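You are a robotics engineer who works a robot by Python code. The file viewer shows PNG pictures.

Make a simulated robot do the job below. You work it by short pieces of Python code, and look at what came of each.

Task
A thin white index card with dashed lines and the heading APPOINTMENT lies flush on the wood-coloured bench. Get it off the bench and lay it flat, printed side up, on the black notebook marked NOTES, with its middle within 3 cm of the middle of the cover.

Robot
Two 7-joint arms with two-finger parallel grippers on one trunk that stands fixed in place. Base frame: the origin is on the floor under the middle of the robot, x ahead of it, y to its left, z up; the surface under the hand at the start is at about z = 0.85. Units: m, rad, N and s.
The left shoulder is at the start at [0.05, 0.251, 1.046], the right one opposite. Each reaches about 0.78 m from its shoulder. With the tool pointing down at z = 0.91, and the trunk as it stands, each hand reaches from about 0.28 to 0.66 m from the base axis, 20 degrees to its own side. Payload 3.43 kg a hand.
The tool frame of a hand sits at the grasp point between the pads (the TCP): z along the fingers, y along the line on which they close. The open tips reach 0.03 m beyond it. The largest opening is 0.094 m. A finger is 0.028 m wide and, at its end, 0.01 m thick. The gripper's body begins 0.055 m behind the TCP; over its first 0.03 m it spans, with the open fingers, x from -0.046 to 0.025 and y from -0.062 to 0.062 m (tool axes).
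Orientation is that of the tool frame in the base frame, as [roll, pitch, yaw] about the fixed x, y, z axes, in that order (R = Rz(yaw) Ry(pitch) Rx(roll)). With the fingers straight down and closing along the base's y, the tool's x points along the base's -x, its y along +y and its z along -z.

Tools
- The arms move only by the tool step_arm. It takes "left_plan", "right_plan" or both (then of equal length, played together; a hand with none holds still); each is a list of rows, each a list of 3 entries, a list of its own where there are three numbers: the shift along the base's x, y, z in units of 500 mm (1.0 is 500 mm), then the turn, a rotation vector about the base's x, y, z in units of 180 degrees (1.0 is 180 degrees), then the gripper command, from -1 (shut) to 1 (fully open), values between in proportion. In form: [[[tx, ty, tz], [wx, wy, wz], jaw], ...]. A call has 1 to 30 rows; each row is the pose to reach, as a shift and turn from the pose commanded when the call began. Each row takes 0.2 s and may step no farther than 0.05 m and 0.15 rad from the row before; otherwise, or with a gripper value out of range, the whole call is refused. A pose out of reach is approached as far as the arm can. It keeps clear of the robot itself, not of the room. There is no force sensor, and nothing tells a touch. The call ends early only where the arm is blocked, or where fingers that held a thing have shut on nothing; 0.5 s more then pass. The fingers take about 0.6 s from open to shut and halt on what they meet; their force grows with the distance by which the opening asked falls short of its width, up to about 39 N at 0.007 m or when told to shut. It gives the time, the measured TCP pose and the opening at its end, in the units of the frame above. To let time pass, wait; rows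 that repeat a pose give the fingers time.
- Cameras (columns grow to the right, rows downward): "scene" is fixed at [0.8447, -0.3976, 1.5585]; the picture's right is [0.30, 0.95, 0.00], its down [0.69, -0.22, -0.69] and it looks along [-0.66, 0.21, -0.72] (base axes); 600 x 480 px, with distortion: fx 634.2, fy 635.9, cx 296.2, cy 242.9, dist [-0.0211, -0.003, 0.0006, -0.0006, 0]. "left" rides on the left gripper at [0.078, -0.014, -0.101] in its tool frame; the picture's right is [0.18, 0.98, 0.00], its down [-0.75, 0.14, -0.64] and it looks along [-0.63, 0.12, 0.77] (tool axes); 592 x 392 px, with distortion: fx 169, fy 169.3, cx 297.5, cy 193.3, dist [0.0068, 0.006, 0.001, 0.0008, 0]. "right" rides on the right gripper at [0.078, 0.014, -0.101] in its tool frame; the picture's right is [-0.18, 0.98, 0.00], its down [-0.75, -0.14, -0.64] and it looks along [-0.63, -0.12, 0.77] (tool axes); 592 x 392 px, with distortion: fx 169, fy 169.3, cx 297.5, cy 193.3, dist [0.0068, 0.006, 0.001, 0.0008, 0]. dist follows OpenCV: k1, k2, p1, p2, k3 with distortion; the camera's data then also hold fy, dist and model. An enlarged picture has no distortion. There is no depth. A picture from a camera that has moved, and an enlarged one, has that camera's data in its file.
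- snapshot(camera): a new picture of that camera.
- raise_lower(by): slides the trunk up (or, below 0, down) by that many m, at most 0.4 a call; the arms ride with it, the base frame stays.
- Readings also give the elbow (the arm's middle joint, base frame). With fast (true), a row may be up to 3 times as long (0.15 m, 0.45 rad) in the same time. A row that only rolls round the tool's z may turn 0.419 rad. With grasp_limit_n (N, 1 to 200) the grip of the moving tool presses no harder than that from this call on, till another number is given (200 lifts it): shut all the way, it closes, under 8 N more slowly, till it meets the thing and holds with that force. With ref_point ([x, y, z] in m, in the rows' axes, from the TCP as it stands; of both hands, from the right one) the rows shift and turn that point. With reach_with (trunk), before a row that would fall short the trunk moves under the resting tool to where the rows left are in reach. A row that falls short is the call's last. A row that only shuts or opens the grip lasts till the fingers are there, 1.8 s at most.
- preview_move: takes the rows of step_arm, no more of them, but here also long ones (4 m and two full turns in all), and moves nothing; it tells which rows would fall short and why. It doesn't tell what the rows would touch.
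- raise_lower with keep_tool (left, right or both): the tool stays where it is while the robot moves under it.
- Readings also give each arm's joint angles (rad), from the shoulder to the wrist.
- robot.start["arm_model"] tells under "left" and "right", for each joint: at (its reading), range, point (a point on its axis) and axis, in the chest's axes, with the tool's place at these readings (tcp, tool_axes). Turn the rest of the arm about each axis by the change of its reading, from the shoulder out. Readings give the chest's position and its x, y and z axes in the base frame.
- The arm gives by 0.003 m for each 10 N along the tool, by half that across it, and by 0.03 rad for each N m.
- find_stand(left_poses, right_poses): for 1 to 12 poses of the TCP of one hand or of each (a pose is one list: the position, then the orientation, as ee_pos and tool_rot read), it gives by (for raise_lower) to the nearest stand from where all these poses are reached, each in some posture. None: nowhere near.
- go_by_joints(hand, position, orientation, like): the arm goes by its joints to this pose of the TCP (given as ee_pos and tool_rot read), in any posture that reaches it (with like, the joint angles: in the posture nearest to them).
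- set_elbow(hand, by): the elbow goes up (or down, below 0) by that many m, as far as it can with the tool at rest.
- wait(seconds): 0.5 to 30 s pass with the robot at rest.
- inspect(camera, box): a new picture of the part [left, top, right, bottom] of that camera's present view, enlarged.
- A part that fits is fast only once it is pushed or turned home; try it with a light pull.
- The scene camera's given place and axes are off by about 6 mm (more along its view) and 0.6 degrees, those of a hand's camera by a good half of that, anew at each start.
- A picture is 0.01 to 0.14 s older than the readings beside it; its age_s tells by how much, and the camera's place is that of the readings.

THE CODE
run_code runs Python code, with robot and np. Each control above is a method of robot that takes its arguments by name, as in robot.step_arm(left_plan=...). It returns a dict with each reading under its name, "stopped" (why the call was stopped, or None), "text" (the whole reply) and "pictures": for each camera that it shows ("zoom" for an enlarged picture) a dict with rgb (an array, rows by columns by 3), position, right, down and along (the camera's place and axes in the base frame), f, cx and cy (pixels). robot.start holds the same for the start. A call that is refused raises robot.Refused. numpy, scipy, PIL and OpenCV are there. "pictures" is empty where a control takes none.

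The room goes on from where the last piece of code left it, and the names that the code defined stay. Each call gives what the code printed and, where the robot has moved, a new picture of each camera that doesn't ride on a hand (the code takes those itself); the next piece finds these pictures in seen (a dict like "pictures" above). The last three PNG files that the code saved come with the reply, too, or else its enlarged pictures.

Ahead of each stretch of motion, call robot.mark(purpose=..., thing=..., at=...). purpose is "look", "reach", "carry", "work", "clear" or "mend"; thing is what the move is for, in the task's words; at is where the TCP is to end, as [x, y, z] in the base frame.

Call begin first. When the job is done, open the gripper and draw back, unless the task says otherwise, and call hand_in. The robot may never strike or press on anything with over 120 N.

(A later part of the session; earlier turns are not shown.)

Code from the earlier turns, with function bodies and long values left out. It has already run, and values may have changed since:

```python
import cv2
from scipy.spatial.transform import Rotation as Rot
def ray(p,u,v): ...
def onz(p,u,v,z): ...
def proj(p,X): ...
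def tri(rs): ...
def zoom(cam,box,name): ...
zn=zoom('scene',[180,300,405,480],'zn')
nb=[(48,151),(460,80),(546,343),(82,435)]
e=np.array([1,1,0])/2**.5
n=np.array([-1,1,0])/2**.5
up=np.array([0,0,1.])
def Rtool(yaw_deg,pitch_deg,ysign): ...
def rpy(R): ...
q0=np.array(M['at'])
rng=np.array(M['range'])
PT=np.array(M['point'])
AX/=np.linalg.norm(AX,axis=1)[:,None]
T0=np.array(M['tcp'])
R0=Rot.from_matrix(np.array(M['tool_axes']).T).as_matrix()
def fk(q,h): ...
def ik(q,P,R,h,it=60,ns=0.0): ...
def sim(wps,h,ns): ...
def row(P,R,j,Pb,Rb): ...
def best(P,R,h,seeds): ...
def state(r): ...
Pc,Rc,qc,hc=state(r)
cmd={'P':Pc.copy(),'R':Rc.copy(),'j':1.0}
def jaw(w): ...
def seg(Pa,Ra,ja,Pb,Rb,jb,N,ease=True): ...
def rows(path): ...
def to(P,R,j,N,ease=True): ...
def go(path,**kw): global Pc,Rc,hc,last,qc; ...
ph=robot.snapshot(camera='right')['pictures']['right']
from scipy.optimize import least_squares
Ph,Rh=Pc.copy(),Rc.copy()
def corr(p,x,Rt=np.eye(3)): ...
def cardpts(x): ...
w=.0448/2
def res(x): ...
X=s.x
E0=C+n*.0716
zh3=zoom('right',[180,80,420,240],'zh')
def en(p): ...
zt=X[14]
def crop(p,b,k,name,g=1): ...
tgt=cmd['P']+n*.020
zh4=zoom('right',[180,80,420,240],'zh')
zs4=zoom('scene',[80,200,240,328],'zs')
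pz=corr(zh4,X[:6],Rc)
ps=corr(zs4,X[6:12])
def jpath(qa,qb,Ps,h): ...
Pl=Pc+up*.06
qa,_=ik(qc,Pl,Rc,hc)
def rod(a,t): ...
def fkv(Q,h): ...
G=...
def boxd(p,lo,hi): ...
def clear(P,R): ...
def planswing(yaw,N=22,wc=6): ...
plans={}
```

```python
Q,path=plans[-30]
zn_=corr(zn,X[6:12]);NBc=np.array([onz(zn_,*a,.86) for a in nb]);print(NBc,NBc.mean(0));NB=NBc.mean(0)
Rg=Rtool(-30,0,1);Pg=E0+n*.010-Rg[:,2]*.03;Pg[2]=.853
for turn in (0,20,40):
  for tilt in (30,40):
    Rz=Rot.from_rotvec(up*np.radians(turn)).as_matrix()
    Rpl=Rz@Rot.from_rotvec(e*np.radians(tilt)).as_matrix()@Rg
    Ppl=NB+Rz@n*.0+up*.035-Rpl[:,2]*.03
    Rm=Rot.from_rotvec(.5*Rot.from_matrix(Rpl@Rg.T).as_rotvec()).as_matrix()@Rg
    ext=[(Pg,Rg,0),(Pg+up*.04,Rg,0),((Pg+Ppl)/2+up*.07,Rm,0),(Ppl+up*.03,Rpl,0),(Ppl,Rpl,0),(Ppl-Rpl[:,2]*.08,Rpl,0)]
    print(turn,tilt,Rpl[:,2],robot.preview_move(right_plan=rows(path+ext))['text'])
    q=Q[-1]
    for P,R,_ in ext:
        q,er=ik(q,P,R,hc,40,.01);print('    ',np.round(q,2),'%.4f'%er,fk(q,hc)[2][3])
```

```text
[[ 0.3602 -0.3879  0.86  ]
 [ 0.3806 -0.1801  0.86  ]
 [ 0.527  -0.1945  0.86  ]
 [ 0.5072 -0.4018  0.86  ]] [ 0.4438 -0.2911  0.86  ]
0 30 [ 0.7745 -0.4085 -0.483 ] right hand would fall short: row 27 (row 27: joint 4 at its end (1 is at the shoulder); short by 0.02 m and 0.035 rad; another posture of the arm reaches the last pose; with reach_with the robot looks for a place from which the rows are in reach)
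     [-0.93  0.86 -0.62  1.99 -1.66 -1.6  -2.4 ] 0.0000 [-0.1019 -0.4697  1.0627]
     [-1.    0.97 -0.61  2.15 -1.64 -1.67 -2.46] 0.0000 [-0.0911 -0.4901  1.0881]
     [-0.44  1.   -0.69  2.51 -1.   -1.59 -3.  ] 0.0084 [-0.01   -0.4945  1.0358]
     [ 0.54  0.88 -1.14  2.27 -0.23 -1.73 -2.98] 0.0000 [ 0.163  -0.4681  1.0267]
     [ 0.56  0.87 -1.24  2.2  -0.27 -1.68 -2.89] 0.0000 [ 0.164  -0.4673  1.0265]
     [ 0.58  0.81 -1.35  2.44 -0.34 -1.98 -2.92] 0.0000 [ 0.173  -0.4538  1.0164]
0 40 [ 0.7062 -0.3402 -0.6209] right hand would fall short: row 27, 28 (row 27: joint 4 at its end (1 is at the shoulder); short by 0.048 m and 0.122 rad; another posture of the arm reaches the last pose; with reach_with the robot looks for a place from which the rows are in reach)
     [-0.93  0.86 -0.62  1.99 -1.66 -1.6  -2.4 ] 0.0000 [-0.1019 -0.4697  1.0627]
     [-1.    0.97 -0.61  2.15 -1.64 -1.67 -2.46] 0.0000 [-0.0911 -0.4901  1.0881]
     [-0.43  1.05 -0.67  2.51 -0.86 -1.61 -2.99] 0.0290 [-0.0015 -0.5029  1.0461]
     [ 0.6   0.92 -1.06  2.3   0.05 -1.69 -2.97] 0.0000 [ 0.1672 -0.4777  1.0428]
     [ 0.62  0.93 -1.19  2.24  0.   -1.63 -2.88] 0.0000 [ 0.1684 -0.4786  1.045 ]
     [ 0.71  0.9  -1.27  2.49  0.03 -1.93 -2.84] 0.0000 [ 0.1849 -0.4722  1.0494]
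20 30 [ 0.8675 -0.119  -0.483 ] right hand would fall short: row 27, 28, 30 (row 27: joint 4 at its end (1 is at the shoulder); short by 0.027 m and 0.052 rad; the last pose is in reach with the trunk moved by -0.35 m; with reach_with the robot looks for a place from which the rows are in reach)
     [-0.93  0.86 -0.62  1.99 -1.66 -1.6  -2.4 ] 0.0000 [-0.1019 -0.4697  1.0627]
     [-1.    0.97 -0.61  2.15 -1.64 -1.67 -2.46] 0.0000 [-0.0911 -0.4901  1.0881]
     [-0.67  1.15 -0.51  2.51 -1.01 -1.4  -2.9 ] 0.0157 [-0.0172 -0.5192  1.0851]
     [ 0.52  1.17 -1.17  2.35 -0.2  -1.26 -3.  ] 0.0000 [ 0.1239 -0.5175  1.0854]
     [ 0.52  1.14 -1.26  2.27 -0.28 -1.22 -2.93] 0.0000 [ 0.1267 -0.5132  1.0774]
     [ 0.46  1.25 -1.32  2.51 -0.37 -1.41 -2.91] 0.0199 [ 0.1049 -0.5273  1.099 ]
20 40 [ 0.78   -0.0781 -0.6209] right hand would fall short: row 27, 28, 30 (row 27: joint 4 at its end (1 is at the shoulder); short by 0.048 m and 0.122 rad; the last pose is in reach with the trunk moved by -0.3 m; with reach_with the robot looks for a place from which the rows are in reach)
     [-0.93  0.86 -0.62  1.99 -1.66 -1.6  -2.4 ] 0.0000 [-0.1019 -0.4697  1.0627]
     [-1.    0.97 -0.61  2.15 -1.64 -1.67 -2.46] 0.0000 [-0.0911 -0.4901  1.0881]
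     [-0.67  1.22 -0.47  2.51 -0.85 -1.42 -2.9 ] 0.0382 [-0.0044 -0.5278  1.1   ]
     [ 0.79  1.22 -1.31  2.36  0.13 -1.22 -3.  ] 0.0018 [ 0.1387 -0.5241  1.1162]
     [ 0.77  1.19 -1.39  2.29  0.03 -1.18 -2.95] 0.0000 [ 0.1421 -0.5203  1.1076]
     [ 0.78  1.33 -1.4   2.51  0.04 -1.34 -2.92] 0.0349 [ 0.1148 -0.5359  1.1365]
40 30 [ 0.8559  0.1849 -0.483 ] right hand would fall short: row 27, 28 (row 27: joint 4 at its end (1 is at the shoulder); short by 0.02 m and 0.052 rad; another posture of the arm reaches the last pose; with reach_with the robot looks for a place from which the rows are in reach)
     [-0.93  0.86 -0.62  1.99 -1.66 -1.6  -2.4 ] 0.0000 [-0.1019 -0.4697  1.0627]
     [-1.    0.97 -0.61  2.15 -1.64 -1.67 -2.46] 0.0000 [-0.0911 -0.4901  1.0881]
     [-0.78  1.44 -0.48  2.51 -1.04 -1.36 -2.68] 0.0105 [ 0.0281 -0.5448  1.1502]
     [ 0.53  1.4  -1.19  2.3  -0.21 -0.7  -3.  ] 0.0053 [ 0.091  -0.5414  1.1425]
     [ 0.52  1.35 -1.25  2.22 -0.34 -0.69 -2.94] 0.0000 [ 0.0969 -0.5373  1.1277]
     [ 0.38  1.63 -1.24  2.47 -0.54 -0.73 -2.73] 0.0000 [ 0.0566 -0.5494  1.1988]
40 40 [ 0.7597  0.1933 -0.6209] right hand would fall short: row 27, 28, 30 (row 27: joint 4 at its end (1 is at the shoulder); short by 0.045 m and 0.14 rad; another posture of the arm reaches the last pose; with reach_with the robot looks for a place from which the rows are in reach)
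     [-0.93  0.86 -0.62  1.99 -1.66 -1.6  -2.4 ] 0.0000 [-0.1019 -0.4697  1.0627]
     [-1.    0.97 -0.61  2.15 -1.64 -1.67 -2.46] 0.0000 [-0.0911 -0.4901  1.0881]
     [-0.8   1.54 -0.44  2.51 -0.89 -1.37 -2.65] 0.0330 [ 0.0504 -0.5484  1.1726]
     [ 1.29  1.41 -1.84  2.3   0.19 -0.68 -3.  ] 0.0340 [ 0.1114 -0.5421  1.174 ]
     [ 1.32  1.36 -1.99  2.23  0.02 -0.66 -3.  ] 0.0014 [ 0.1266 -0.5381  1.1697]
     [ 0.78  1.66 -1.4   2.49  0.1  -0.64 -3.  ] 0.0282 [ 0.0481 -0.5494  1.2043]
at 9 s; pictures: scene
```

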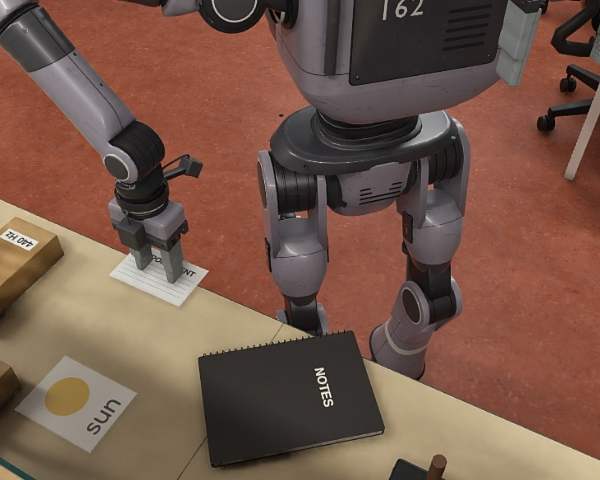

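```python
Cc=E0+e*.001-n*.008; Cc[2]=.853
def carry(Pg,Rg,Cc,turn,tilt,zc=.93):
    off=Rg.T@(Cc-Pg); F=Rg.T@(Cc-n*.038-Pg)
    def ori(a,t): return Rot.from_rotvec(up*np.radians(a)).as_matrix()@Rot.from_rotvec(e*np.radians(t)).as_matrix()@Rg
    n2=Rot.from_rotvec(up*np.radians(turn)).apply(n)
    Rpl=ori(turn,tilt);Ppl=NB-n2*.038+up*.002-Rpl@F
    def at(s,z): P=Pg+(Ppl-Pg)*s;P[2]=z;return P
    return [(Pg+up*.025,Rg),(at(.2,zc-.01),ori(.2*turn,0)),(at(.45,zc),ori(.5*turn,0)),(at(.7,zc),ori(.8*turn,.25*tilt)),(at(.92,zc),ori(turn,.7*tilt)),(Ppl,Rpl),(Ppl+n2*.04,Rpl)]
for turn in (0,20,40):
  for tilt in (35,42):
    ext=[(Pg,Rg,0)]+[(P,R,0) for P,R in carry(Pg,Rg,Cc,turn,tilt)]
    print(turn,tilt,robot.preview_move(right_plan=rows(path[2:]+ext))['text'])
    q=Q[-1]
    if tilt==42:
      for P,R,_ in ext:
        q,er=ik(q,P,R,hc,40,.01);print('    ',np.round(q,2),'%.4f'%er,fk(q,hc)[2][3])
```

```text
0 35 every row is in reach
0 42 every row is in reach
     [-0.93  0.86 -0.62  1.99 -1.66 -1.6  -2.4 ] 0.0000 [-0.1019 -0.4697  1.0627]
     [-0.97  0.93 -0.62  2.09 -1.64 -1.65 -2.44] 0.0000 [-0.0946 -0.4833  1.0784]
     [-0.87  0.96 -0.59  2.29 -1.56 -1.59 -2.67] 0.0000 [-0.0782 -0.4877  1.0687]
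     [-0.62  0.83 -0.6   2.31 -1.43 -1.46 -2.9 ] 0.0000 [-0.0593 -0.4624  1.0174]
     [-0.06  0.91 -0.95  2.33 -0.97 -1.65 -3.  ] 0.0021 [ 0.0502 -0.4757  1.0011]
     [ 0.41  0.91 -1.09  2.32 -0.32 -1.71 -2.98] 0.0000 [ 0.1365 -0.4752  1.0206]
     [ 0.55  0.91 -1.07  2.26  0.03 -1.64 -2.94] 0.0000 [ 0.1597 -0.4762  1.0353]
     [ 0.59  0.86 -1.21  2.33 -0.02 -1.77 -2.86] 0.0000 [ 0.1727 -0.4644  1.0289]
20 35 every row is in reach
20 42 every row is in reach
     [-0.93  0.86 -0.62  1.99 -1.66 -1.6  -2.4 ] 0.0000 [-0.1019 -0.4697  1.0627]
     [-0.97  0.93 -0.62  2.09 -1.64 -1.65 -2.44] 0.0000 [-0.0946 -0.4833  1.0784]
     [-0.9   1.03 -0.6   2.28 -1.56 -1.58 -2.61] 0.0000 [-0.0672 -0.5002  1.0826]
     [-0.68  1.02 -0.61  2.31 -1.44 -1.41 -2.74] 0.0000 [-0.0407 -0.4992  1.0587]
     [-0.41  1.05 -0.63  2.37 -1.03 -1.22 -2.92] 0.0000 [ 0.0017 -0.5034  1.0458]
     [ 0.29  1.19 -1.02  2.38 -0.3  -1.22 -3.  ] 0.0000 [ 0.0959 -0.5216  1.0804]
     [ 0.71  1.2  -1.29  2.31  0.1  -1.18 -3.  ] 0.0000 [ 0.1363 -0.5216  1.1058]
     [ 0.69  1.2  -1.37  2.42  0.01 -1.29 -2.93] 0.0000 [ 0.1337 -0.5213  1.1025]
40 35 every row is in reach
40 42 every row is in reach
     [-0.93  0.86 -0.62  1.99 -1.66 -1.6  -2.4 ] 0.0000 [-0.1019 -0.4697  1.0627]
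     [-0.97  0.93 -0.62  2.09 -1.64 -1.65 -2.44] 0.0000 [-0.0946 -0.4833  1.0784]
     [-0.91  1.1  -0.61  2.28 -1.58 -1.58 -2.56] 0.0000 [-0.0547 -0.5113  1.0959]
     [-0.72  1.21 -0.63  2.3  -1.48 -1.37 -2.57] 0.0000 [-0.0134 -0.5258  1.1   ]
     [-0.48  1.35 -0.61  2.33 -1.15 -1.03 -2.58] 0.0000 [ 0.0297 -0.5394  1.1233]
     [ 0.02  1.42 -0.75  2.32 -0.33 -0.67 -2.99] 0.0000 [ 0.066  -0.5432  1.1389]
     [ 1.37  1.37 -2.01  2.25  0.12 -0.66 -3.  ] 0.0164 [ 0.1232 -0.5394  1.1744]
     [ 1.36  1.45 -2.07  2.37 -0.   -0.71 -3.  ] 0.0044 [ 0.0986 -0.5448  1.1773]
at 9 s; pictures: scene
```

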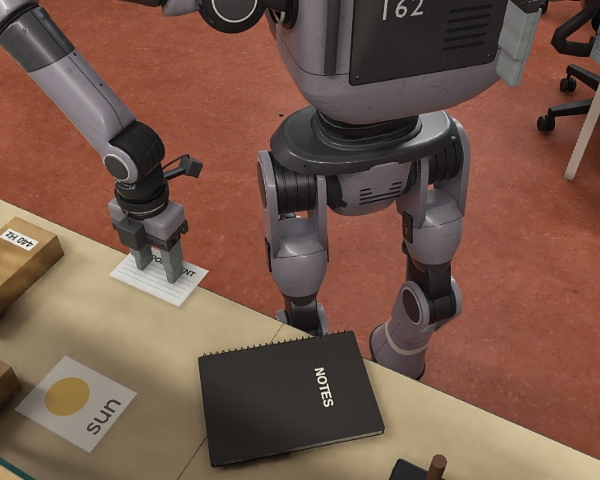

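```python
Q,path=plans[-30]
robot.mark(purpose='reach',thing='index card',at=Pg.tolist())
r=go(path)
print(en(Pc+.03*Rc[:,2]))
pf=robot.snapshot(camera='right')['pictures']['right'];crop(pf,(0,0,592,392),2,'cf',.8)
zh5=zoom('right',[210,100,390,220],'zh')
zs5=zoom('scene',[80,180,240,308],'zs')
```

```text
stopped None cmd [ 0.1201 -0.3554  0.853 ] meas [ 0.1211 -0.355   0.8548] d [0.001  0.0004 0.0018] drot [-0.0041 -0.0031 -0.0032] open 0.0448 q [-0.719  0.913 -1.012  1.979 -1.649 -1.871 -2.464] elbow [-0.0718, -0.4759, 1.0401] h 1.1971
[0.0009 0.0546 0.8549]
zh (393, 592, 3) {'position': array([ 0.0738, -0.2366,  0.8693]), 'right': array([-0.0932, -0.1559,  0.9834]), 'down': array([-0.934 , -0.3286, -0.1407]), 'along': array([ 0.3451, -0.9315, -0.115 ]), 'f': 554.1, 'cx': 288.2, 'cy': 305.1, 'age_s': 0.119}
zs (479, 600, 3) {'position': array([ 0.8447, -0.3976,  1.5585]), 'right': array([0.2994, 0.9541, 0.    ]), 'down': array([ 0.6903, -0.2166, -0.6904]), 'along': array([-0.6587,  0.2067, -0.7235]), 'f': 2371.4, 'cx': 810.1, 'cy': 235.3, 'age_s': 0.113}
at 15 s; pictures: scene, cf.png, zh.png, zs.png
```

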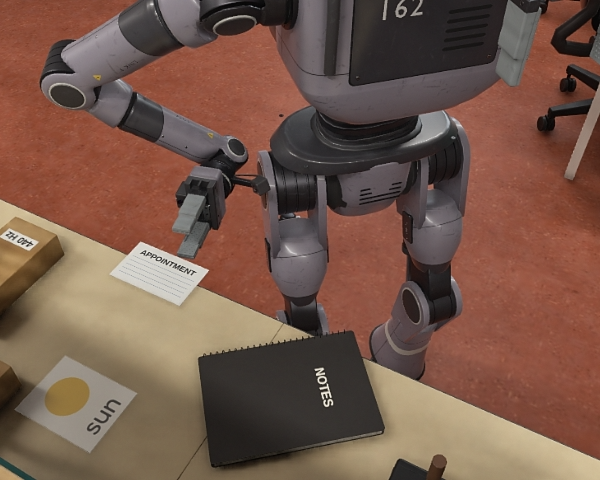

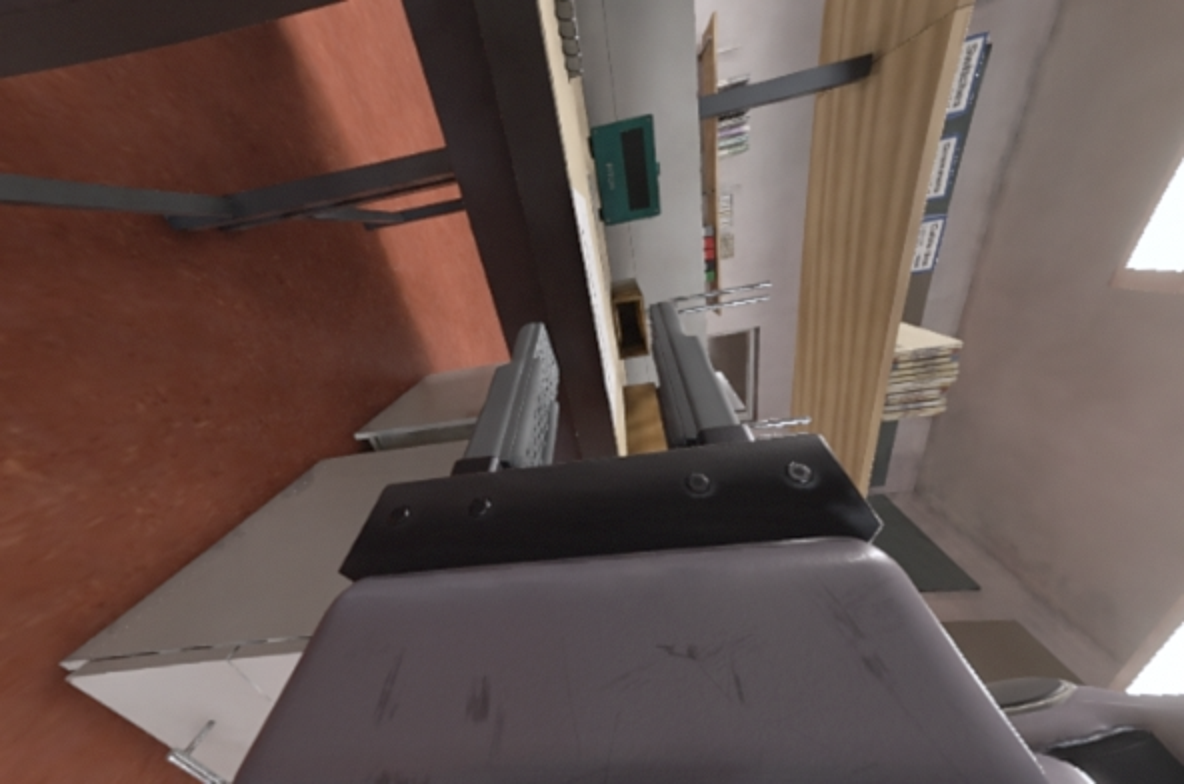

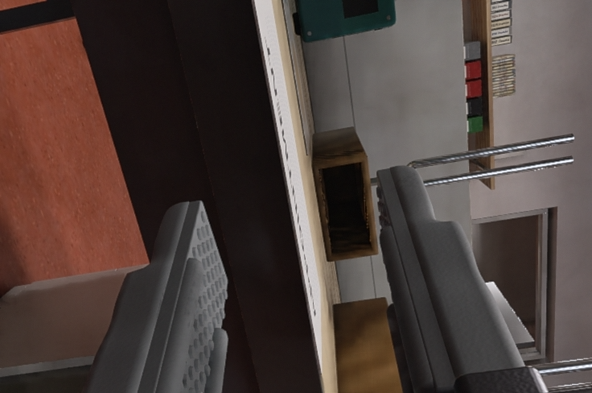

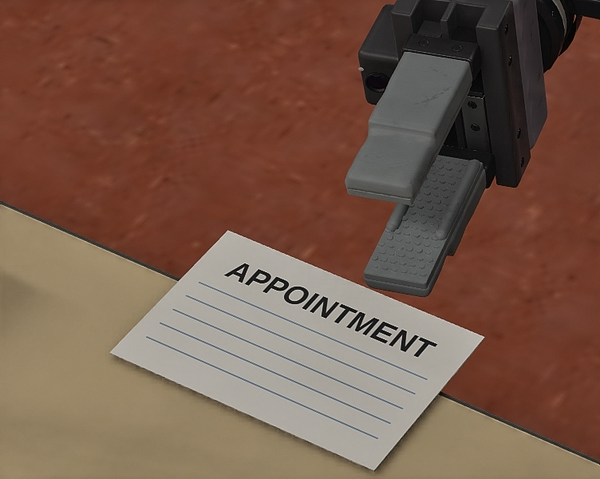

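```python
pz=corr(zh5,X[:6],Rc);ps=corr(zs5,X[6:12])
tp=np.array([[.014,w,.03],[.014,-w,.03],[-.014,w,.03],[-.014,-w,.03]])@Rc.T+Pc
print(proj(pz,tp));print(proj(ps,tp))
def onn(p,u,v,d):
    o,r=ray(p,u,v);return o+r*((d-(o-E0)@n)/(r@n))
im=zh5['rgb'].astype(float).mean(2)
for v in (20,100,180,260,340):
    u0=int(250+v*.19)-12;g=np.diff(im[v,u0:u0+24]);u=u0+np.argmax(g)+.5
    print(v,u,en(onn(pz,u,v,.030)))
print([en(onz(ps,*a,.8515)) for a in [(228,231),(485,337),(375,471.5),(110,353)]])
```

```text
[[375.8197 181.9078]
 [205.5573 210.3122]
 [384.1267 269.5616]
 [231.9389 292.0474]]
[[411.2325 204.2688]
 [424.3115 279.9188]
 [345.6203 193.2531]
 [360.7757 268.9282]]
20 257.5 [0.0571 0.03   0.8526]
100 271.5 [0.0362 0.03   0.8525]
180 286.5 [0.0128 0.03   0.8526]
260 300.5 [-0.0136  0.03    0.8525]
340 314.5 [-0.0437  0.03    0.8523]
[array([-0.0613,  0.0298,  0.8515]), array([0.0651, 0.0301, 0.8515]), array([ 0.0654, -0.0458,  0.8515]), array([-0.0614, -0.0455,  0.8515])]
at 15 s; pictures: none, as the robot has not moved
```

```python
tgt=cmd['P']-n*.045-up*.0013
robot.mark(purpose='reach',thing='index card',at=tgt.tolist())
Rt=Rot.from_rotvec([.002,.0015,0]).as_matrix()@cmd['R']
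r=go(to(tgt,Rt,jaw(.026),6))
print(en(Pc+.03*Rc[:,2]))
zh6=zoom('right',[210,100,390,220],'zh')
zs6=zoom('scene',[80,180,240,308],'zs')
```

```text
stopped None cmd [ 0.1519 -0.3872  0.8517] meas [ 0.1522 -0.3865  0.8524] d [0.0003 0.0007 0.0007] drot [-0.0006  0.0049 -0.0042] open 0.0251 q [-0.742  0.984 -0.878  2.002 -1.555 -1.773 -2.416] elbow [-0.0592, -0.4914, 1.0549] h 1.1967
[0.0006 0.0103 0.8522]
zh (393, 592, 3) {'position': array([ 0.1048, -0.2679,  0.8681]), 'right': array([-0.087 , -0.1595,  0.9833]), 'down': array([-0.935 , -0.3275, -0.1359]), 'along': array([ 0.3438, -0.9312, -0.1206]), 'f': 554.1, 'cx': 288.2, 'cy': 305.1, 'age_s': 0.104}
zs (479, 600, 3) {'position': array([ 0.8447, -0.3976,  1.5585]), 'right': array([0.2994, 0.9541, 0.    ]), 'down': array([ 0.6903, -0.2166, -0.6904]), 'along': array([-0.6587,  0.2067, -0.7235]), 'f': 2371.4, 'cx': 810.1, 'cy': 235.3, 'age_s': 0.097}
at 17 s; pictures: scene, zh.png, zs.png
```

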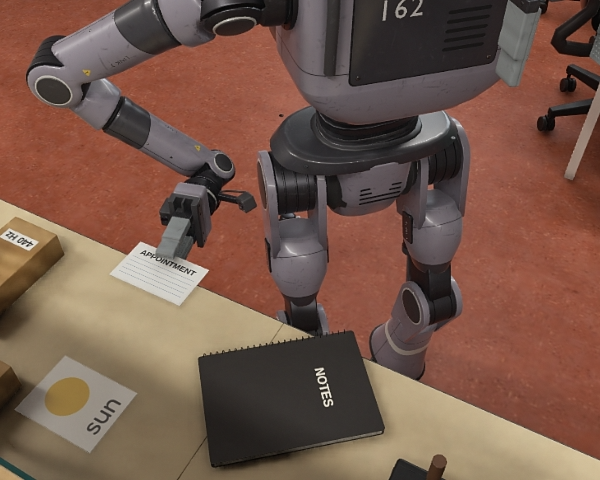

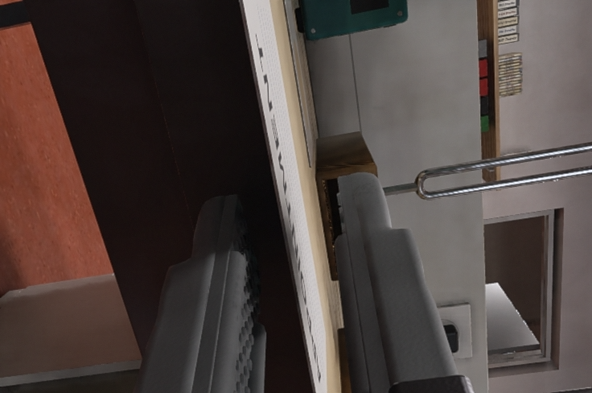

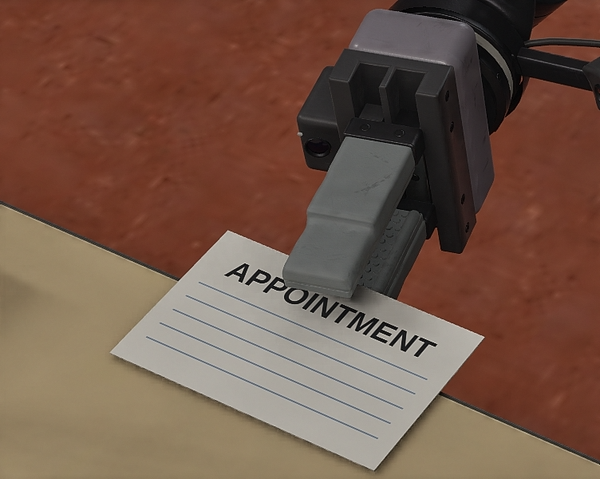

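```python
robot.mark(purpose='reach',thing='index card',at=cmd['P'].tolist())
r=go([(cmd['P'],cmd['R'],-1.0)],grasp_limit_n=20)
zh7=zoom('right',[210,100,390,220],'zh')
zs7=zoom('scene',[80,180,240,308],'zs')
Pg,Rg=Pc.copy(),Rc.copy()
```

```text
stopped None cmd [ 0.1519 -0.3872  0.8517] meas [ 0.1523 -0.3864  0.8523] d [0.0004 0.0008 0.0006] drot [-0.0006  0.0049 -0.0042] open 0.001 q [-0.742  0.984 -0.878  2.002 -1.553 -1.773 -2.416] elbow [-0.0592, -0.4914, 1.0549] h 1.1967
zh (393, 592, 3) {'position': array([ 0.1049, -0.2678,  0.8681]), 'right': array([-0.0871, -0.1597,  0.9833]), 'down': array([-0.9351, -0.3273, -0.136 ]), 'along': array([ 0.3436, -0.9313, -0.1208]), 'f': 554.1, 'cx': 288.2, 'cy': 305.1, 'age_s': 0.107}
zs (479, 600, 3) {'position': array([ 0.8447, -0.3976,  1.5585]), 'right': array([0.2994, 0.9541, 0.    ]), 'down': array([ 0.6903, -0.2166, -0.6904]), 'along': array([-0.6587,  0.2067, -0.7235]), 'f': 2371.4, 'cx': 810.1, 'cy': 235.3, 'age_s': 0.1}
at 18 s; pictures: scene, zh.png, zs.png
```

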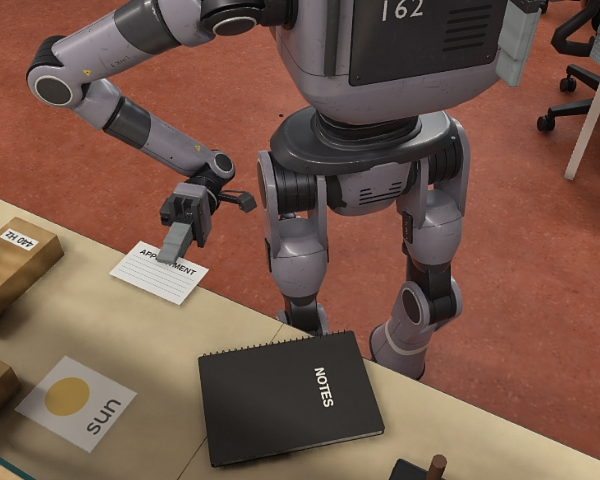

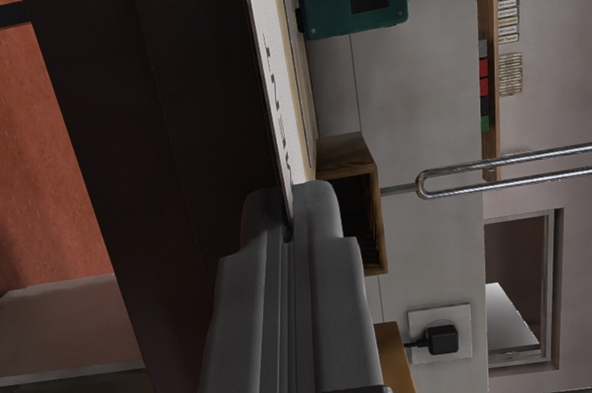

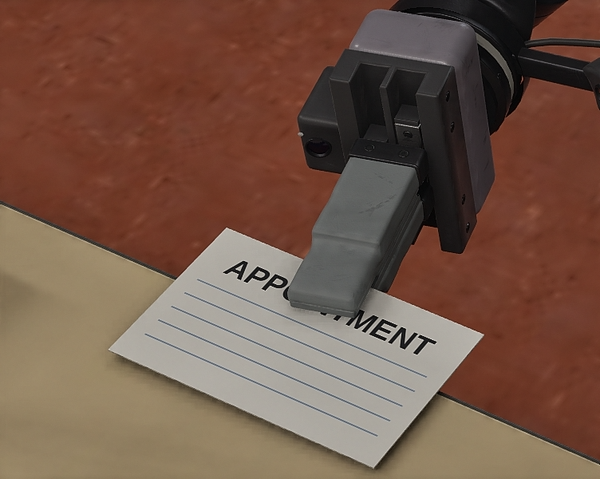

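```python
pc=corr(ph,X[:6],Rh)
p3=dict(ph);p3.update({k:zh3[k] for k in('position','right','down','along')});p3=corr(p3,X[:6],Rh)
print(tri([ray(pc,501.3,224.8),ray(p3,488.3,264.3),ray(zn_,82,435)]))
print(tri([ray(pc,451,159),ray(p3,442,220),ray(zn_,48,151)]))
ps=corr(zs7,X[6:12]);cp=np.array([onz(ps,*a,.853) for a in [(226,227.5),(484,333),(375,468),(109,349.5)]]);Cc=cp.mean(0);Cc[2]=.8522;print([en(p) for p in cp])
zN=.860
NBc=np.array([onz(zn_,*a,zN) for a in nb]);NB=NBc.mean(0)
d=(NBc[1]-NBc[0]+NBc[2]-NBc[3]);aN=np.degrees(np.arctan2(d[1],d[0]));print(NB,aN,[np.linalg.norm(NBc[i]-NBc[i-1]) for i in range(4)])
from scipy.interpolate import PchipInterpolator
def smooth(keys,N):
    Ps=np.array([k[0] for k in keys]);Rb=keys[0][1]
    V=np.array([Rot.from_matrix(k[1]@Rb.T).as_rotvec() for k in keys])
    t=np.r_[0,np.cumsum(np.hypot(np.linalg.norm(np.diff(Ps,axis=0),axis=1),.25*np.linalg.norm(np.diff(V,axis=0),axis=1)))];t/=t[-1]
    s=np.arange(1,N+1)/N;s=.4*s+.6*(3*s*s-2*s**3)
    f=PchipInterpolator(t,np.c_[Ps,V])(s)
    return [(a[:3],Rot.from_rotvec(a[3:]).as_matrix()@Rb) for a in f]
uN=d/np.linalg.norm(d);vN=np.cross(up,uN)
def clear2(P,R,pts):
    W=np.einsum('nij,kj->nki',R,pts)+P[:,None];d=W-E0;p=np.stack([d@e,d@n,W[...,2]],-1);d=W-NB;p2=np.stack([d@uN,d@vN,W[...,2]],-1)
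    return boxd(p,(-2,-1,0),(2,.002,.851)).min(1),boxd(p2,(-.106,-.076,.84),(.106,.084,.867)).min(1)
Gb=G[18:]
for turn in (aN-45,30):
    keys=carry(Pg,Rg,Cc,turn,40,zc=.935)[:6]
    keys[-1]=(keys[-1][0]+up*.010,keys[-1][1])
    path=[(P,R,-1.) for P,R in smooth([(cmd['P'],cmd['R'])]+keys,22)]
    print(turn,robot.preview_move(right_plan=rows(path))['text'],path[-1][0])
    a,b=clear2(np.array([p[0] for p in path]),np.array([p[1] for p in path]),Gb);print(np.round(a,3),np.round(b,3))
    plans[round(turn)]=path
```

```text
(array([ 0.5066, -0.3995,  0.8583]), [0.0006475539618972957, 0.0016615415920788199, 0.002298143802105767])
(array([ 0.3599, -0.3866,  0.8591]), [0.0003977976849806019, 0.0015392060728647646, 0.0012878980716743412])
[array([-0.0621,  0.03  ,  0.853 ]), array([0.0644, 0.0307, 0.853 ]), array([ 0.0653, -0.0453,  0.853 ]), array([-0.0619, -0.0451,  0.853 ])]
[ 0.4438 -0.2911  0.86  ] 84.46751263332038 [np.float64(0.14759974118117178), np.float64(0.208710844486523), np.float64(0.14708330041698936), np.float64(0.20827298292839458)]
39.46751263332038 every row is in reach [ 0.4162 -0.2968  0.9265]
[0.079 0.079 0.078 0.072 0.061 0.051 0.041 0.032 0.025 0.023 0.024 0.026
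 0.029 0.033 0.037 0.041 0.045 0.05  0.052 0.054 0.055 0.055] [0.228 0.228 0.226 0.221 0.211 0.195 0.18  0.164 0.148 0.131 0.117 0.1
 0.085 0.072 0.06  0.051 0.046 0.044 0.043 0.042 0.042 0.042]
30 every row is in reach [ 0.4157 -0.2922  0.9265]
[0.079 0.079 0.078 0.073 0.064 0.054 0.045 0.036 0.028 0.023 0.024 0.027
 0.03  0.033 0.037 0.041 0.046 0.05  0.053 0.054 0.055 0.055] [0.228 0.228 0.226 0.221 0.211 0.195 0.179 0.162 0.145 0.127 0.112 0.1
 0.089 0.077 0.067 0.059 0.053 0.051 0.049 0.048 0.047 0.046]
at 18 s; pictures: scene
```

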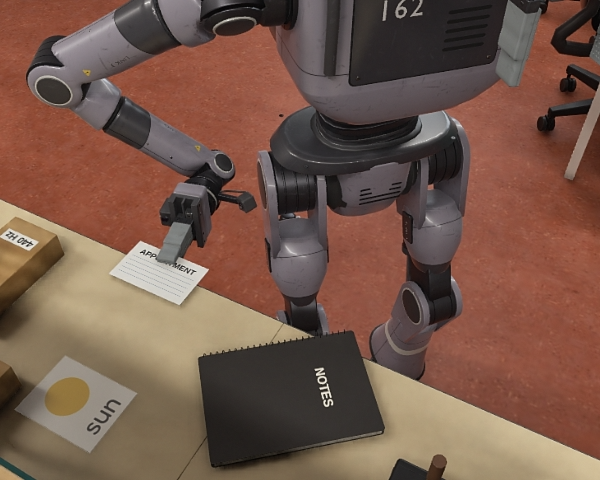

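```python
path=plans[39];Pe,Re,_=path[-1]
n2=vN
def tiltR(R,deg): return Rot.from_rotvec(uN*np.radians(deg)).as_matrix()@R
ext=[(Pe-up*.011,Re,0),(Pe-up*.02+n2*.04,Re,0),(Pe+up*.0+n2*.05,tiltR(Re,8),0),(Pe+up*.07+n2*.045,tiltR(Re,35),0)]
t=robot.preview_move(right_plan=rows(path+ext))['text'];print(n2,t)
if t.startswith('every'):
    robot.mark(purpose='carry',thing='index card',at=(Pe-up*.011).tolist())
    r=go(path)
    pf=robot.snapshot(camera='right')['pictures']['right'];crop(pf,(0,0,592,392),2,'cf',.8)
    zs8=zoom('scene',[180,300,405,480],'zs')
    zl8=zoom('left',[90,10,270,130],'zl')
```

```text
[-0.9953  0.0964  0.    ] right hand would fall short: row 25, 26 (row 25: joint 3, 7 at its end (1 is at the shoulder); short by 0.006 m and 0.035 rad; another posture of the arm reaches the last pose; with reach_with the robot looks for a place from which the rows are in reach)
at 18 s; pictures: scene
```

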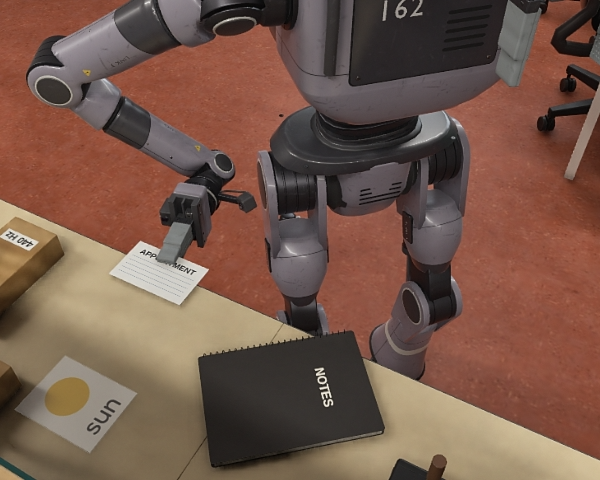

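```python
for turn,tilt in ((39.5,32),(39.5,36),(30,35),(30,38),(25,38),(20,40)):
    keys=carry(Pg,Rg,Cc,turn,tilt,zc=.935)[:6]
    keys[-1]=(keys[-1][0]+up*.010,keys[-1][1])
    path=[(P,R,-1.) for P,R in smooth([(cmd['P'],cmd['R'])]+keys,22)]
    plans[(turn,tilt)]=path
    Pe,Re,_=path[-1];n2=Rot.from_rotvec(up*np.radians(turn)).apply(n)
    Rr_=Rot.from_rotvec(up*np.radians(5)).as_matrix()@Re
    ext=[(Pe-up*.011,Re,0),(Pe-up*.018+n2*.04,Re,0),(Pe+up*.0+n2*.05,Re,0),(Pe+up*.07+n2*.04-uN*.05,Re,0)]
    print(turn,tilt,robot.preview_move(right_plan=rows(path+ext))['text'])
    q=qc.copy()
    for i,(P,R,_) in enumerate(path+ext):
        q,er=ik(q,P,R,hc,15,.01)
        if i in(21,23,25):print('    ',np.round(q,2),'%.4f'%er,fk(q,hc)[2][3])
```

```text
39.5 32 every row is in reach
     [ 0.44  1.37 -1.15  2.28 -0.22 -0.71 -3.  ] 0.0067 [ 0.0899 -0.5395  1.1317]
     [ 0.35  1.41 -1.22  2.34 -0.45 -0.77 -2.87] 0.0000 [ 0.0791 -0.5419  1.1366]
     [ 0.42  1.8  -1.1   2.48 -0.29 -0.56 -2.76] 0.0000 [ 0.0372 -0.5448  1.2476]
39.5 36 every row is in reach
     [ 0.79  1.4  -1.45  2.29 -0.05 -0.71 -3.  ] 0.0152 [ 0.1019 -0.5409  1.1487]
     [ 0.74  1.43 -1.56  2.35 -0.29 -0.76 -2.91] 0.0000 [ 0.0908 -0.5433  1.1525]
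     [ 0.58  1.8  -1.15  2.48  0.04 -0.51 -3.  ] 0.0059 [ 0.0297 -0.5451  1.2429]
30 35 right hand would fall short: row 26 (row 26: joint 4 at its end (1 is at the shoulder); short by 0.055 m and 0.0 rad; the last pose is in reach with the trunk moved by -0.25 m; with reach_with the robot looks for a place from which the rows are in reach)
     [ 0.61  1.3  -1.28  2.32 -0.1  -0.97 -3.  ] 0.0041 [ 0.1112 -0.5325  1.1189]
     [ 0.52  1.3  -1.36  2.39 -0.28 -1.04 -2.92] 0.0000 [ 0.1027 -0.5329  1.1141]
     [ 0.65  1.67 -1.22  2.51  0.03 -0.84 -2.98] 0.0199 [ 0.0483 -0.5491  1.2104]
30 38 right hand would fall short: row 26 (row 26: joint 4, 7 at its end (1 is at the shoulder); short by 0.055 m and 0.0 rad; the last pose is in reach with the trunk moved by -0.2 m; with reach_with the robot looks for a place from which the rows are in reach)
     [ 0.78  1.31 -1.41  2.32  0.02 -0.96 -3.  ] 0.0065 [ 0.1191 -0.534   1.1318]
     [ 0.7   1.32 -1.49  2.4  -0.17 -1.03 -2.92] 0.0000 [ 0.1113 -0.5346  1.1269]
     [ 0.77  1.67 -1.27  2.51  0.19 -0.83 -3.  ] 0.0226 [ 0.0461 -0.5491  1.2095]
25 38 right hand would fall short: row 26 (row 26: joint 4 at its end (1 is at the shoulder); short by 0.067 m and 0.0 rad; the last pose is in reach with the trunk moved by -0.25 m; with reach_with the robot looks for a place from which the rows are in reach)
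     [ 0.7   1.25 -1.32  2.33  0.01 -1.09 -3.  ] 0.0027 [ 0.1255 -0.5279  1.1151]
     [ 0.63  1.24 -1.4   2.4  -0.16 -1.17 -2.92] 0.0000 [ 0.1197 -0.5267  1.1062]
     [ 0.78  1.6  -1.26  2.51  0.19 -1.   -3.  ] 0.0283 [ 0.0623 -0.5492  1.193 ]
20 40 right hand would fall short: row 26 (row 26: joint 4 at its end (1 is at the shoulder); short by 0.067 m and 0.0 rad; the last pose is in reach with the trunk moved by -0.2 m; with reach_with the robot looks for a place from which the rows are in reach)
     [ 0.7   1.2  -1.28  2.34  0.08 -1.21 -3.  ] 0.0009 [ 0.1357 -0.5216  1.1044]
     [ 0.64  1.17 -1.37  2.4  -0.08 -1.3  -2.92] 0.0000 [ 0.1327 -0.5182  1.0927]
     [ 0.82  1.51 -1.24  2.51  0.28 -1.16 -3.  ] 0.0293 [ 0.0811 -0.5471  1.1765]
at 18 s; pictures: scene
```

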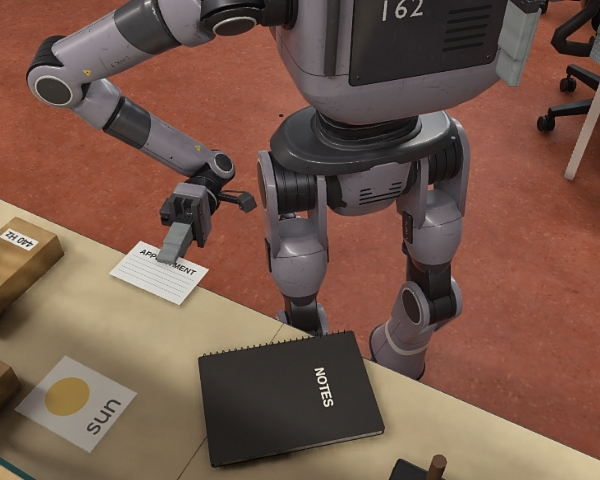

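```python
turn,tilt=39.5,34
keys=carry(Pg,Rg,Cc,turn,tilt,zc=.935)[:6]
n2=Rot.from_rotvec(up*np.radians(turn)).apply(n)
keys[-1]=(keys[-1][0]+up*.008-n2*.003,keys[-1][1])
path=[(P,R,-1.) for P,R in smooth([(cmd['P'],cmd['R'])]+keys,22)]
Pe,Re,_=path[-1]
ext=[(Pe-up*.010,Re,0),(Pe-up*.016+n2*.04,Re,0),(Pe+n2*.05,Re,0),(Pe+up*.07+n2*.04-uN*.05,Re,0)]
a,b=clear2(np.array([p[0] for p in path+ext]),np.array([p[1] for p in path+ext]),Gb);print(a.min(),b.min())
t=robot.preview_move(right_plan=rows(path+ext))['text'];print(t)
if t.startswith('every') and min(a.min(),b.min())>.01:
    robot.mark(purpose='carry',thing='index card',at=(Pe-up*.010).tolist())
    r=go(path)
    pf=robot.snapshot(camera='right')['pictures']['right'];crop(pf,(0,0,592,392),2,'cf',.8)
    zs8=zoom('scene',[180,300,405,480],'zs')
    zh8=zoom('right',[190,20,430,230],'zh')
```

```text
0.022634722092880057 0.019154266040652096
every row is in reach
stopped None cmd [ 0.4139 -0.2966  0.9175] meas [ 0.4132 -0.2964  0.9185] d [-0.0007  0.0002  0.001 ] drot [ 0.0013 -0.0046  0.0014] open 0.0015 q [ 0.817  1.389 -1.51   2.274 -0.162 -0.709 -2.998] elbow [0.1047, -0.5385, 1.1477] h 1.1963
zs (479, 600, 3) {'position': array([ 0.8447, -0.3976,  1.5585]), 'right': array([0.2994, 0.9541, 0.    ]), 'down': array([ 0.6903, -0.2166, -0.6904]), 'along': array([-0.6587,  0.2067, -0.7235]), 'f': 1684.6, 'cx': 309.6, 'cy': -151.5, 'age_s': 0.116}
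zh (393, 592, 3) {'position': array([ 0.3304, -0.2389,  0.9983]), 'right': array([ 0.5714, -0.2283,  0.7883]), 'down': array([-0.5129, -0.8491,  0.1258]), 'along': array([ 0.6406, -0.4763, -0.6024]), 'f': 319.2, 'cx': 273.1, 'cy': 323.2, 'age_s': 0.089}
at 23 s; pictures: scene, cf.png, zs.png, zh.png
```

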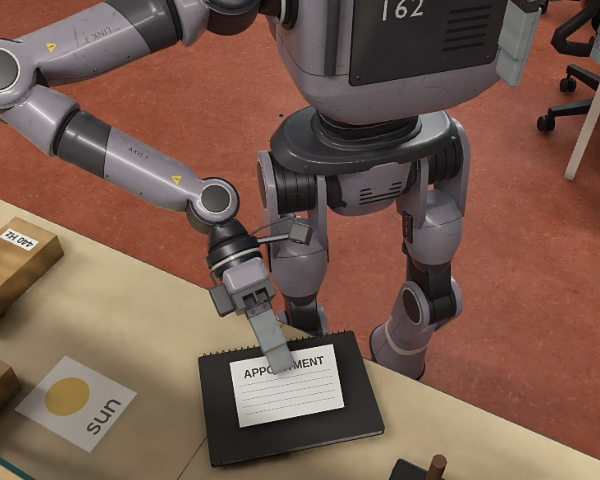

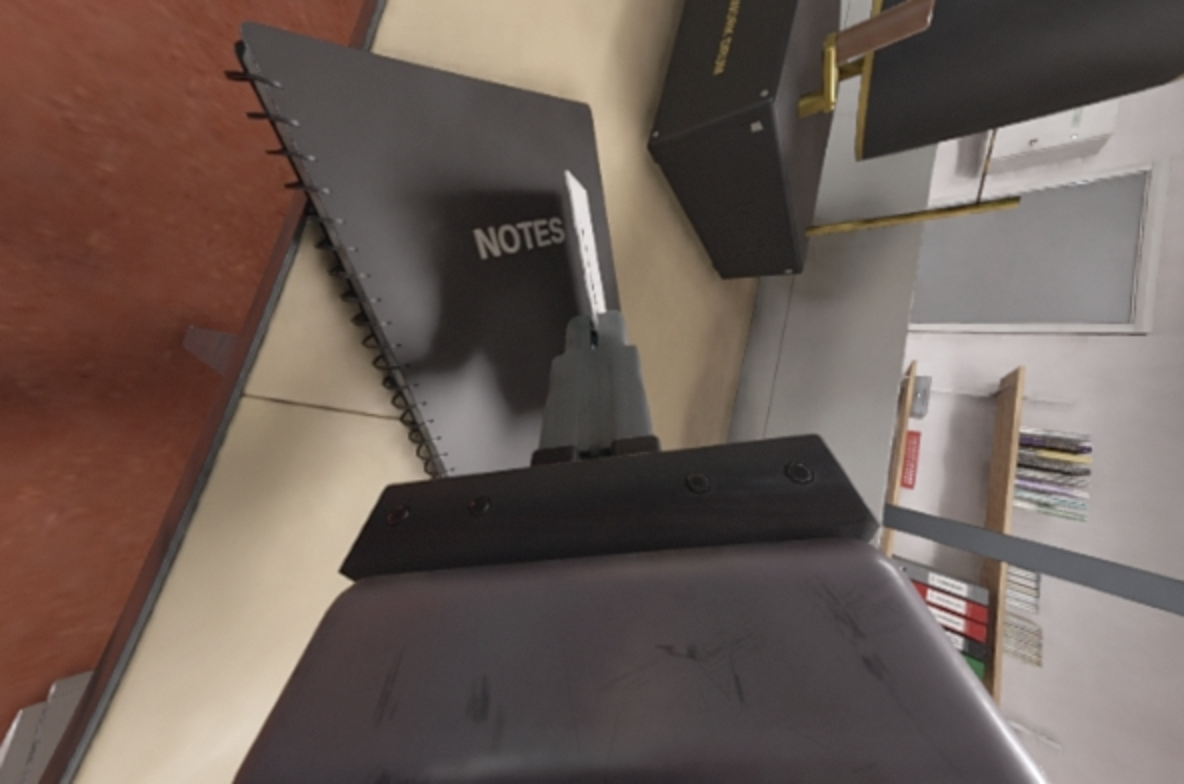

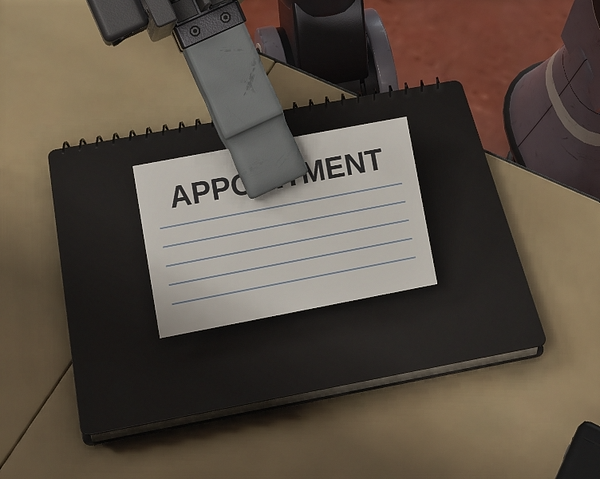

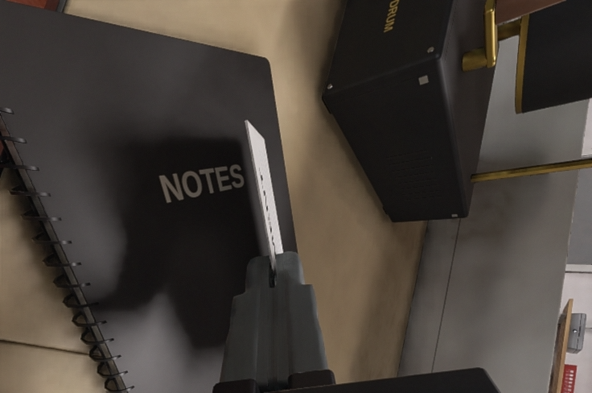

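```python
ps=corr(zs8,X[6:12]);pz=corr(zh8,X[:6],Rc);pw=corr(pf,X[:6],Rc)
cpt=(cp-np.array([0,0,.0005])-Pg)@Rg
now=cpt@Rc.T+Pc;print(now);print(proj(ps,now));print(proj(pz,now))
print('card',tri([ray(ps,437,284.5),ray(pz,264,138)]),tri([ray(ps,406,117),ray(pz,247.5,120)]))
print('cover',tri([ray(ps,547,344),ray(pz,270,57)]),tri([ray(ps,461,80),ray(pw,119.5,10.5)]))
print('N',tri([ray(ps,359,181),ray(pz,167,203)]),tri([ray(ps,382,178),ray(pz,159,176.5)]))
```

```text
[[ 0.4158 -0.3521  0.9134]
 [ 0.4272 -0.2261  0.914 ]
 [ 0.4901 -0.2311  0.8718]
 [ 0.478  -0.3577  0.8717]]
[[136.6705 164.1837]
 [409.5713 114.0088]
 [441.945  280.8554]
 [163.7798 334.1956]]
[[294.4738 415.7711]
 [239.9741 126.6359]
 [259.7154 142.7075]
 [293.5312 343.152 ]]
card (array([ 0.492 , -0.2318,  0.8733]), [0.0023950247561767887, 0.0023950247561767366]) (array([ 0.4292, -0.2266,  0.9157]), [0.0019173940919071327, 0.001917394091907151])
cover (array([ 0.5283, -0.1923,  0.8625]), [0.0025565077368844627, 0.0025565077368844163]) (array([ 0.3822, -0.1792,  0.8627]), [0.0012362908478046651, 0.0012362908478046886])
N (array([ 0.4241, -0.2469,  0.8631]), [0.001629966758198418, 0.0016299667581984255]) (array([ 0.4254, -0.2357,  0.8627]), [0.0015752557867596579, 0.0015752557867596438])
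at 23 s; pictures: none, as the robot has not moved
```

```python
P1=cmd['P']-up*.0095
robot.mark(purpose='carry',thing='index card',at=P1.tolist())
r=go(to(P1,cmd['R'],-1.,3))
P2=P1+n2*.015-up*.006;P3=P1+n2*.035-up*.006
robot.mark(purpose='clear',thing='index card',at=P3.tolist())
j=jaw(.024);R=cmd['R']
r=go([(P1,R,j)]+seg(P1,R,j,P2,R,j,3,False)+seg(P2,R,j,P3,R,j,3,False))
zs9=zoom('scene',[180,300,405,480],'zs')
zh9=zoom('right',[190,20,430,230],'zh')
```

```text
stopped None cmd [ 0.4139 -0.2966  0.908 ] meas [ 0.4137 -0.2956  0.9096] d [-0.0002  0.001   0.0016] drot [ 0.0003 -0.0048  0.0054] open 0.0015 q [ 0.792  1.374 -1.511  2.25  -0.204 -0.702 -2.971] elbow [0.1059, -0.5421, 1.1408] h 1.1963
stopped None cmd [ 0.3791 -0.2932  0.902 ] meas [ 0.3802 -0.2918  0.9039] d [0.0011 0.0014 0.0019] drot [ 0.0013 -0.0046 -0.0046] open 0.0246 q [ 0.705  1.415 -1.538  2.334 -0.354 -0.77  -2.876] elbow [0.093, -0.5411, 1.1481] h 1.1963
zs (479, 600, 3) {'position': array([ 0.8447, -0.3976,  1.5585]), 'right': array([0.2994, 0.9541, 0.    ]), 'down': array([ 0.6903, -0.2166, -0.6904]), 'along': array([-0.6587,  0.2067, -0.7235]), 'f': 1684.6, 'cx': 309.6, 'cy': -151.5, 'age_s': 0.12}
zh (393, 592, 3) {'position': array([ 0.294 , -0.2339,  0.9814]), 'right': array([ 0.5687, -0.232 ,  0.7892]), 'down': array([-0.5197, -0.845 ,  0.1261]), 'along': array([ 0.6376, -0.4818, -0.6011]), 'f': 319.2, 'cx': 273.1, 'cy': 323.2, 'age_s': 0.093}
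at 26 s; pictures: scene, zs.png, zh.png
```

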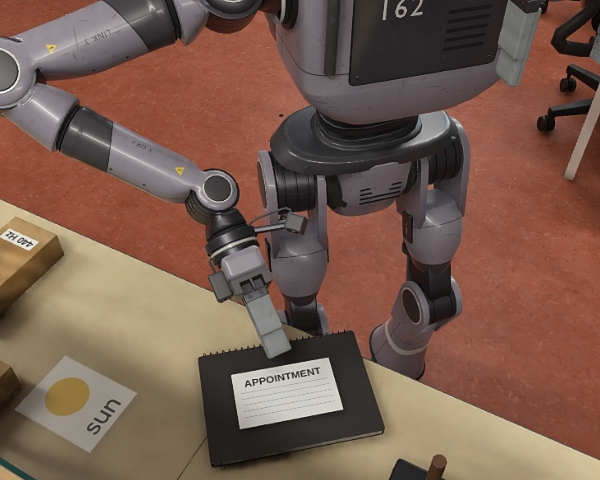

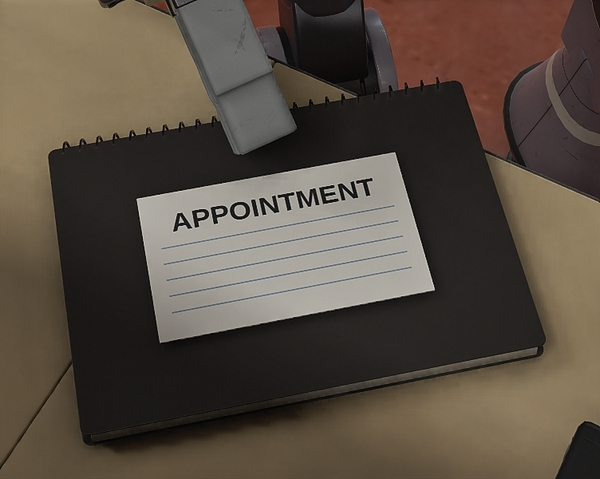

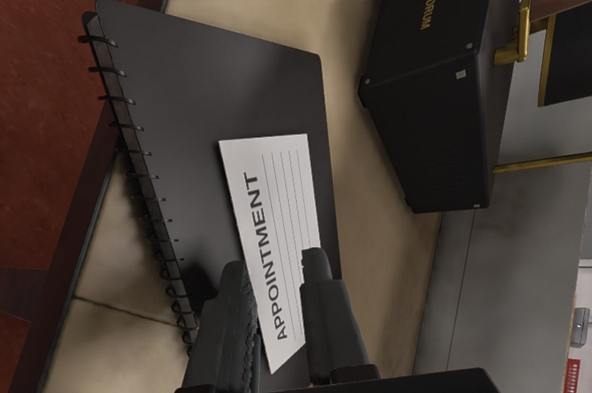

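```python
Pa,Ra=cmd['P'].copy(),cmd['R'].copy()
done=False
for side,rise in ((.08,.11),(.11,.11),(.11,.09)):
    ks=[(Pa,Ra),(Pa+up*.03+n2*.004,Ra),(Pa+up*rise+n2*.005-uN*side,Ra)]
    sm=smooth(ks,9);js=np.interp(range(9),[0,3,8],[cmd['j'],cmd['j'],1])
    path=[(P,R,j) for (P,R),j in zip(sm,js)]
    t=robot.preview_move(right_plan=rows(path))['text'];print(side,rise,t)
    if t.startswith('every'):
        robot.mark(purpose='clear',thing='index card',at=path[-1][0].tolist())
        r=go(path);done=True;break
zsa=zoom('scene',[180,300,405,480],'zs')
zla=zoom('left',[100,10,280,130],'zl')
ps=corr(zsa,X[6:12])
g=zsa['rgb'].astype(int);m=((g.min(2)>90)&(g.max(2)-g.min(2)<28)).astype(np.uint8)
cn=max(cv2.findContours(m,cv2.RETR_EXTERNAL,cv2.CHAIN_APPROX_NONE)[0],key=cv2.contourArea)
q4=cv2.approxPolyDP(cv2.convexHull(cn),10,True)[:,0];print(q4)
cf=np.array([onz(ps,*a,.8615) for a in q4]);print([np.linalg.norm(cf[i]-cf[i-1]) for i in range(len(cf))],cf.mean(0)-NB)
print('notebook corners predicted',proj(ps,NBc))
```

```text
0.08 0.11 every row is in reach
stopped None cmd [ 0.3664 -0.3724  1.012 ] meas [ 0.3669 -0.371   1.014 ] d [0.0005 0.0014 0.002 ] drot [ 0.001  -0.0027 -0.0053] open 0.094 q [ 0.478  1.955 -1.063  2.452 -0.168 -0.38  -2.756] elbow [0.0137, -0.5328, 1.2852] h 1.1958
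zs (479, 600, 3) {'position': array([ 0.8447, -0.3976,  1.5585]), 'right': array([0.2994, 0.9541, 0.    ]), 'down': array([ 0.6903, -0.2166, -0.6904]), 'along': array([-0.6587,  0.2067, -0.7235]), 'f': 1684.6, 'cx': 309.6, 'cy': -151.5, 'age_s': 0.112}
zl (393, 592, 3) {'position': array([ 0.3263, -0.0195,  1.37  ]), 'right': array([-0.1843,  0.9828, -0.0001]), 'down': array([0.7531, 0.1414, 0.6425]), 'along': array([ 0.6314,  0.1184, -0.7663]), 'f': 559.7, 'cx': 645.6, 'cy': 598.5, 'age_s': 0.091}
[[395 153]
 [433 290]
 [160 342]
 [137 198]]
[np.float64(0.1266917979635345), np.float64(0.07545910176598547), np.float64(0.12602938268365227), np.float64(0.07601911287601744)] [ 0.0005 -0.002   0.0015]
notebook corners predicted [[ 48. 151.]
 [460.  80.]
 [546. 343.]
 [ 82. 435.]]
at 29 s; pictures: scene, zs.png, zl.png
```

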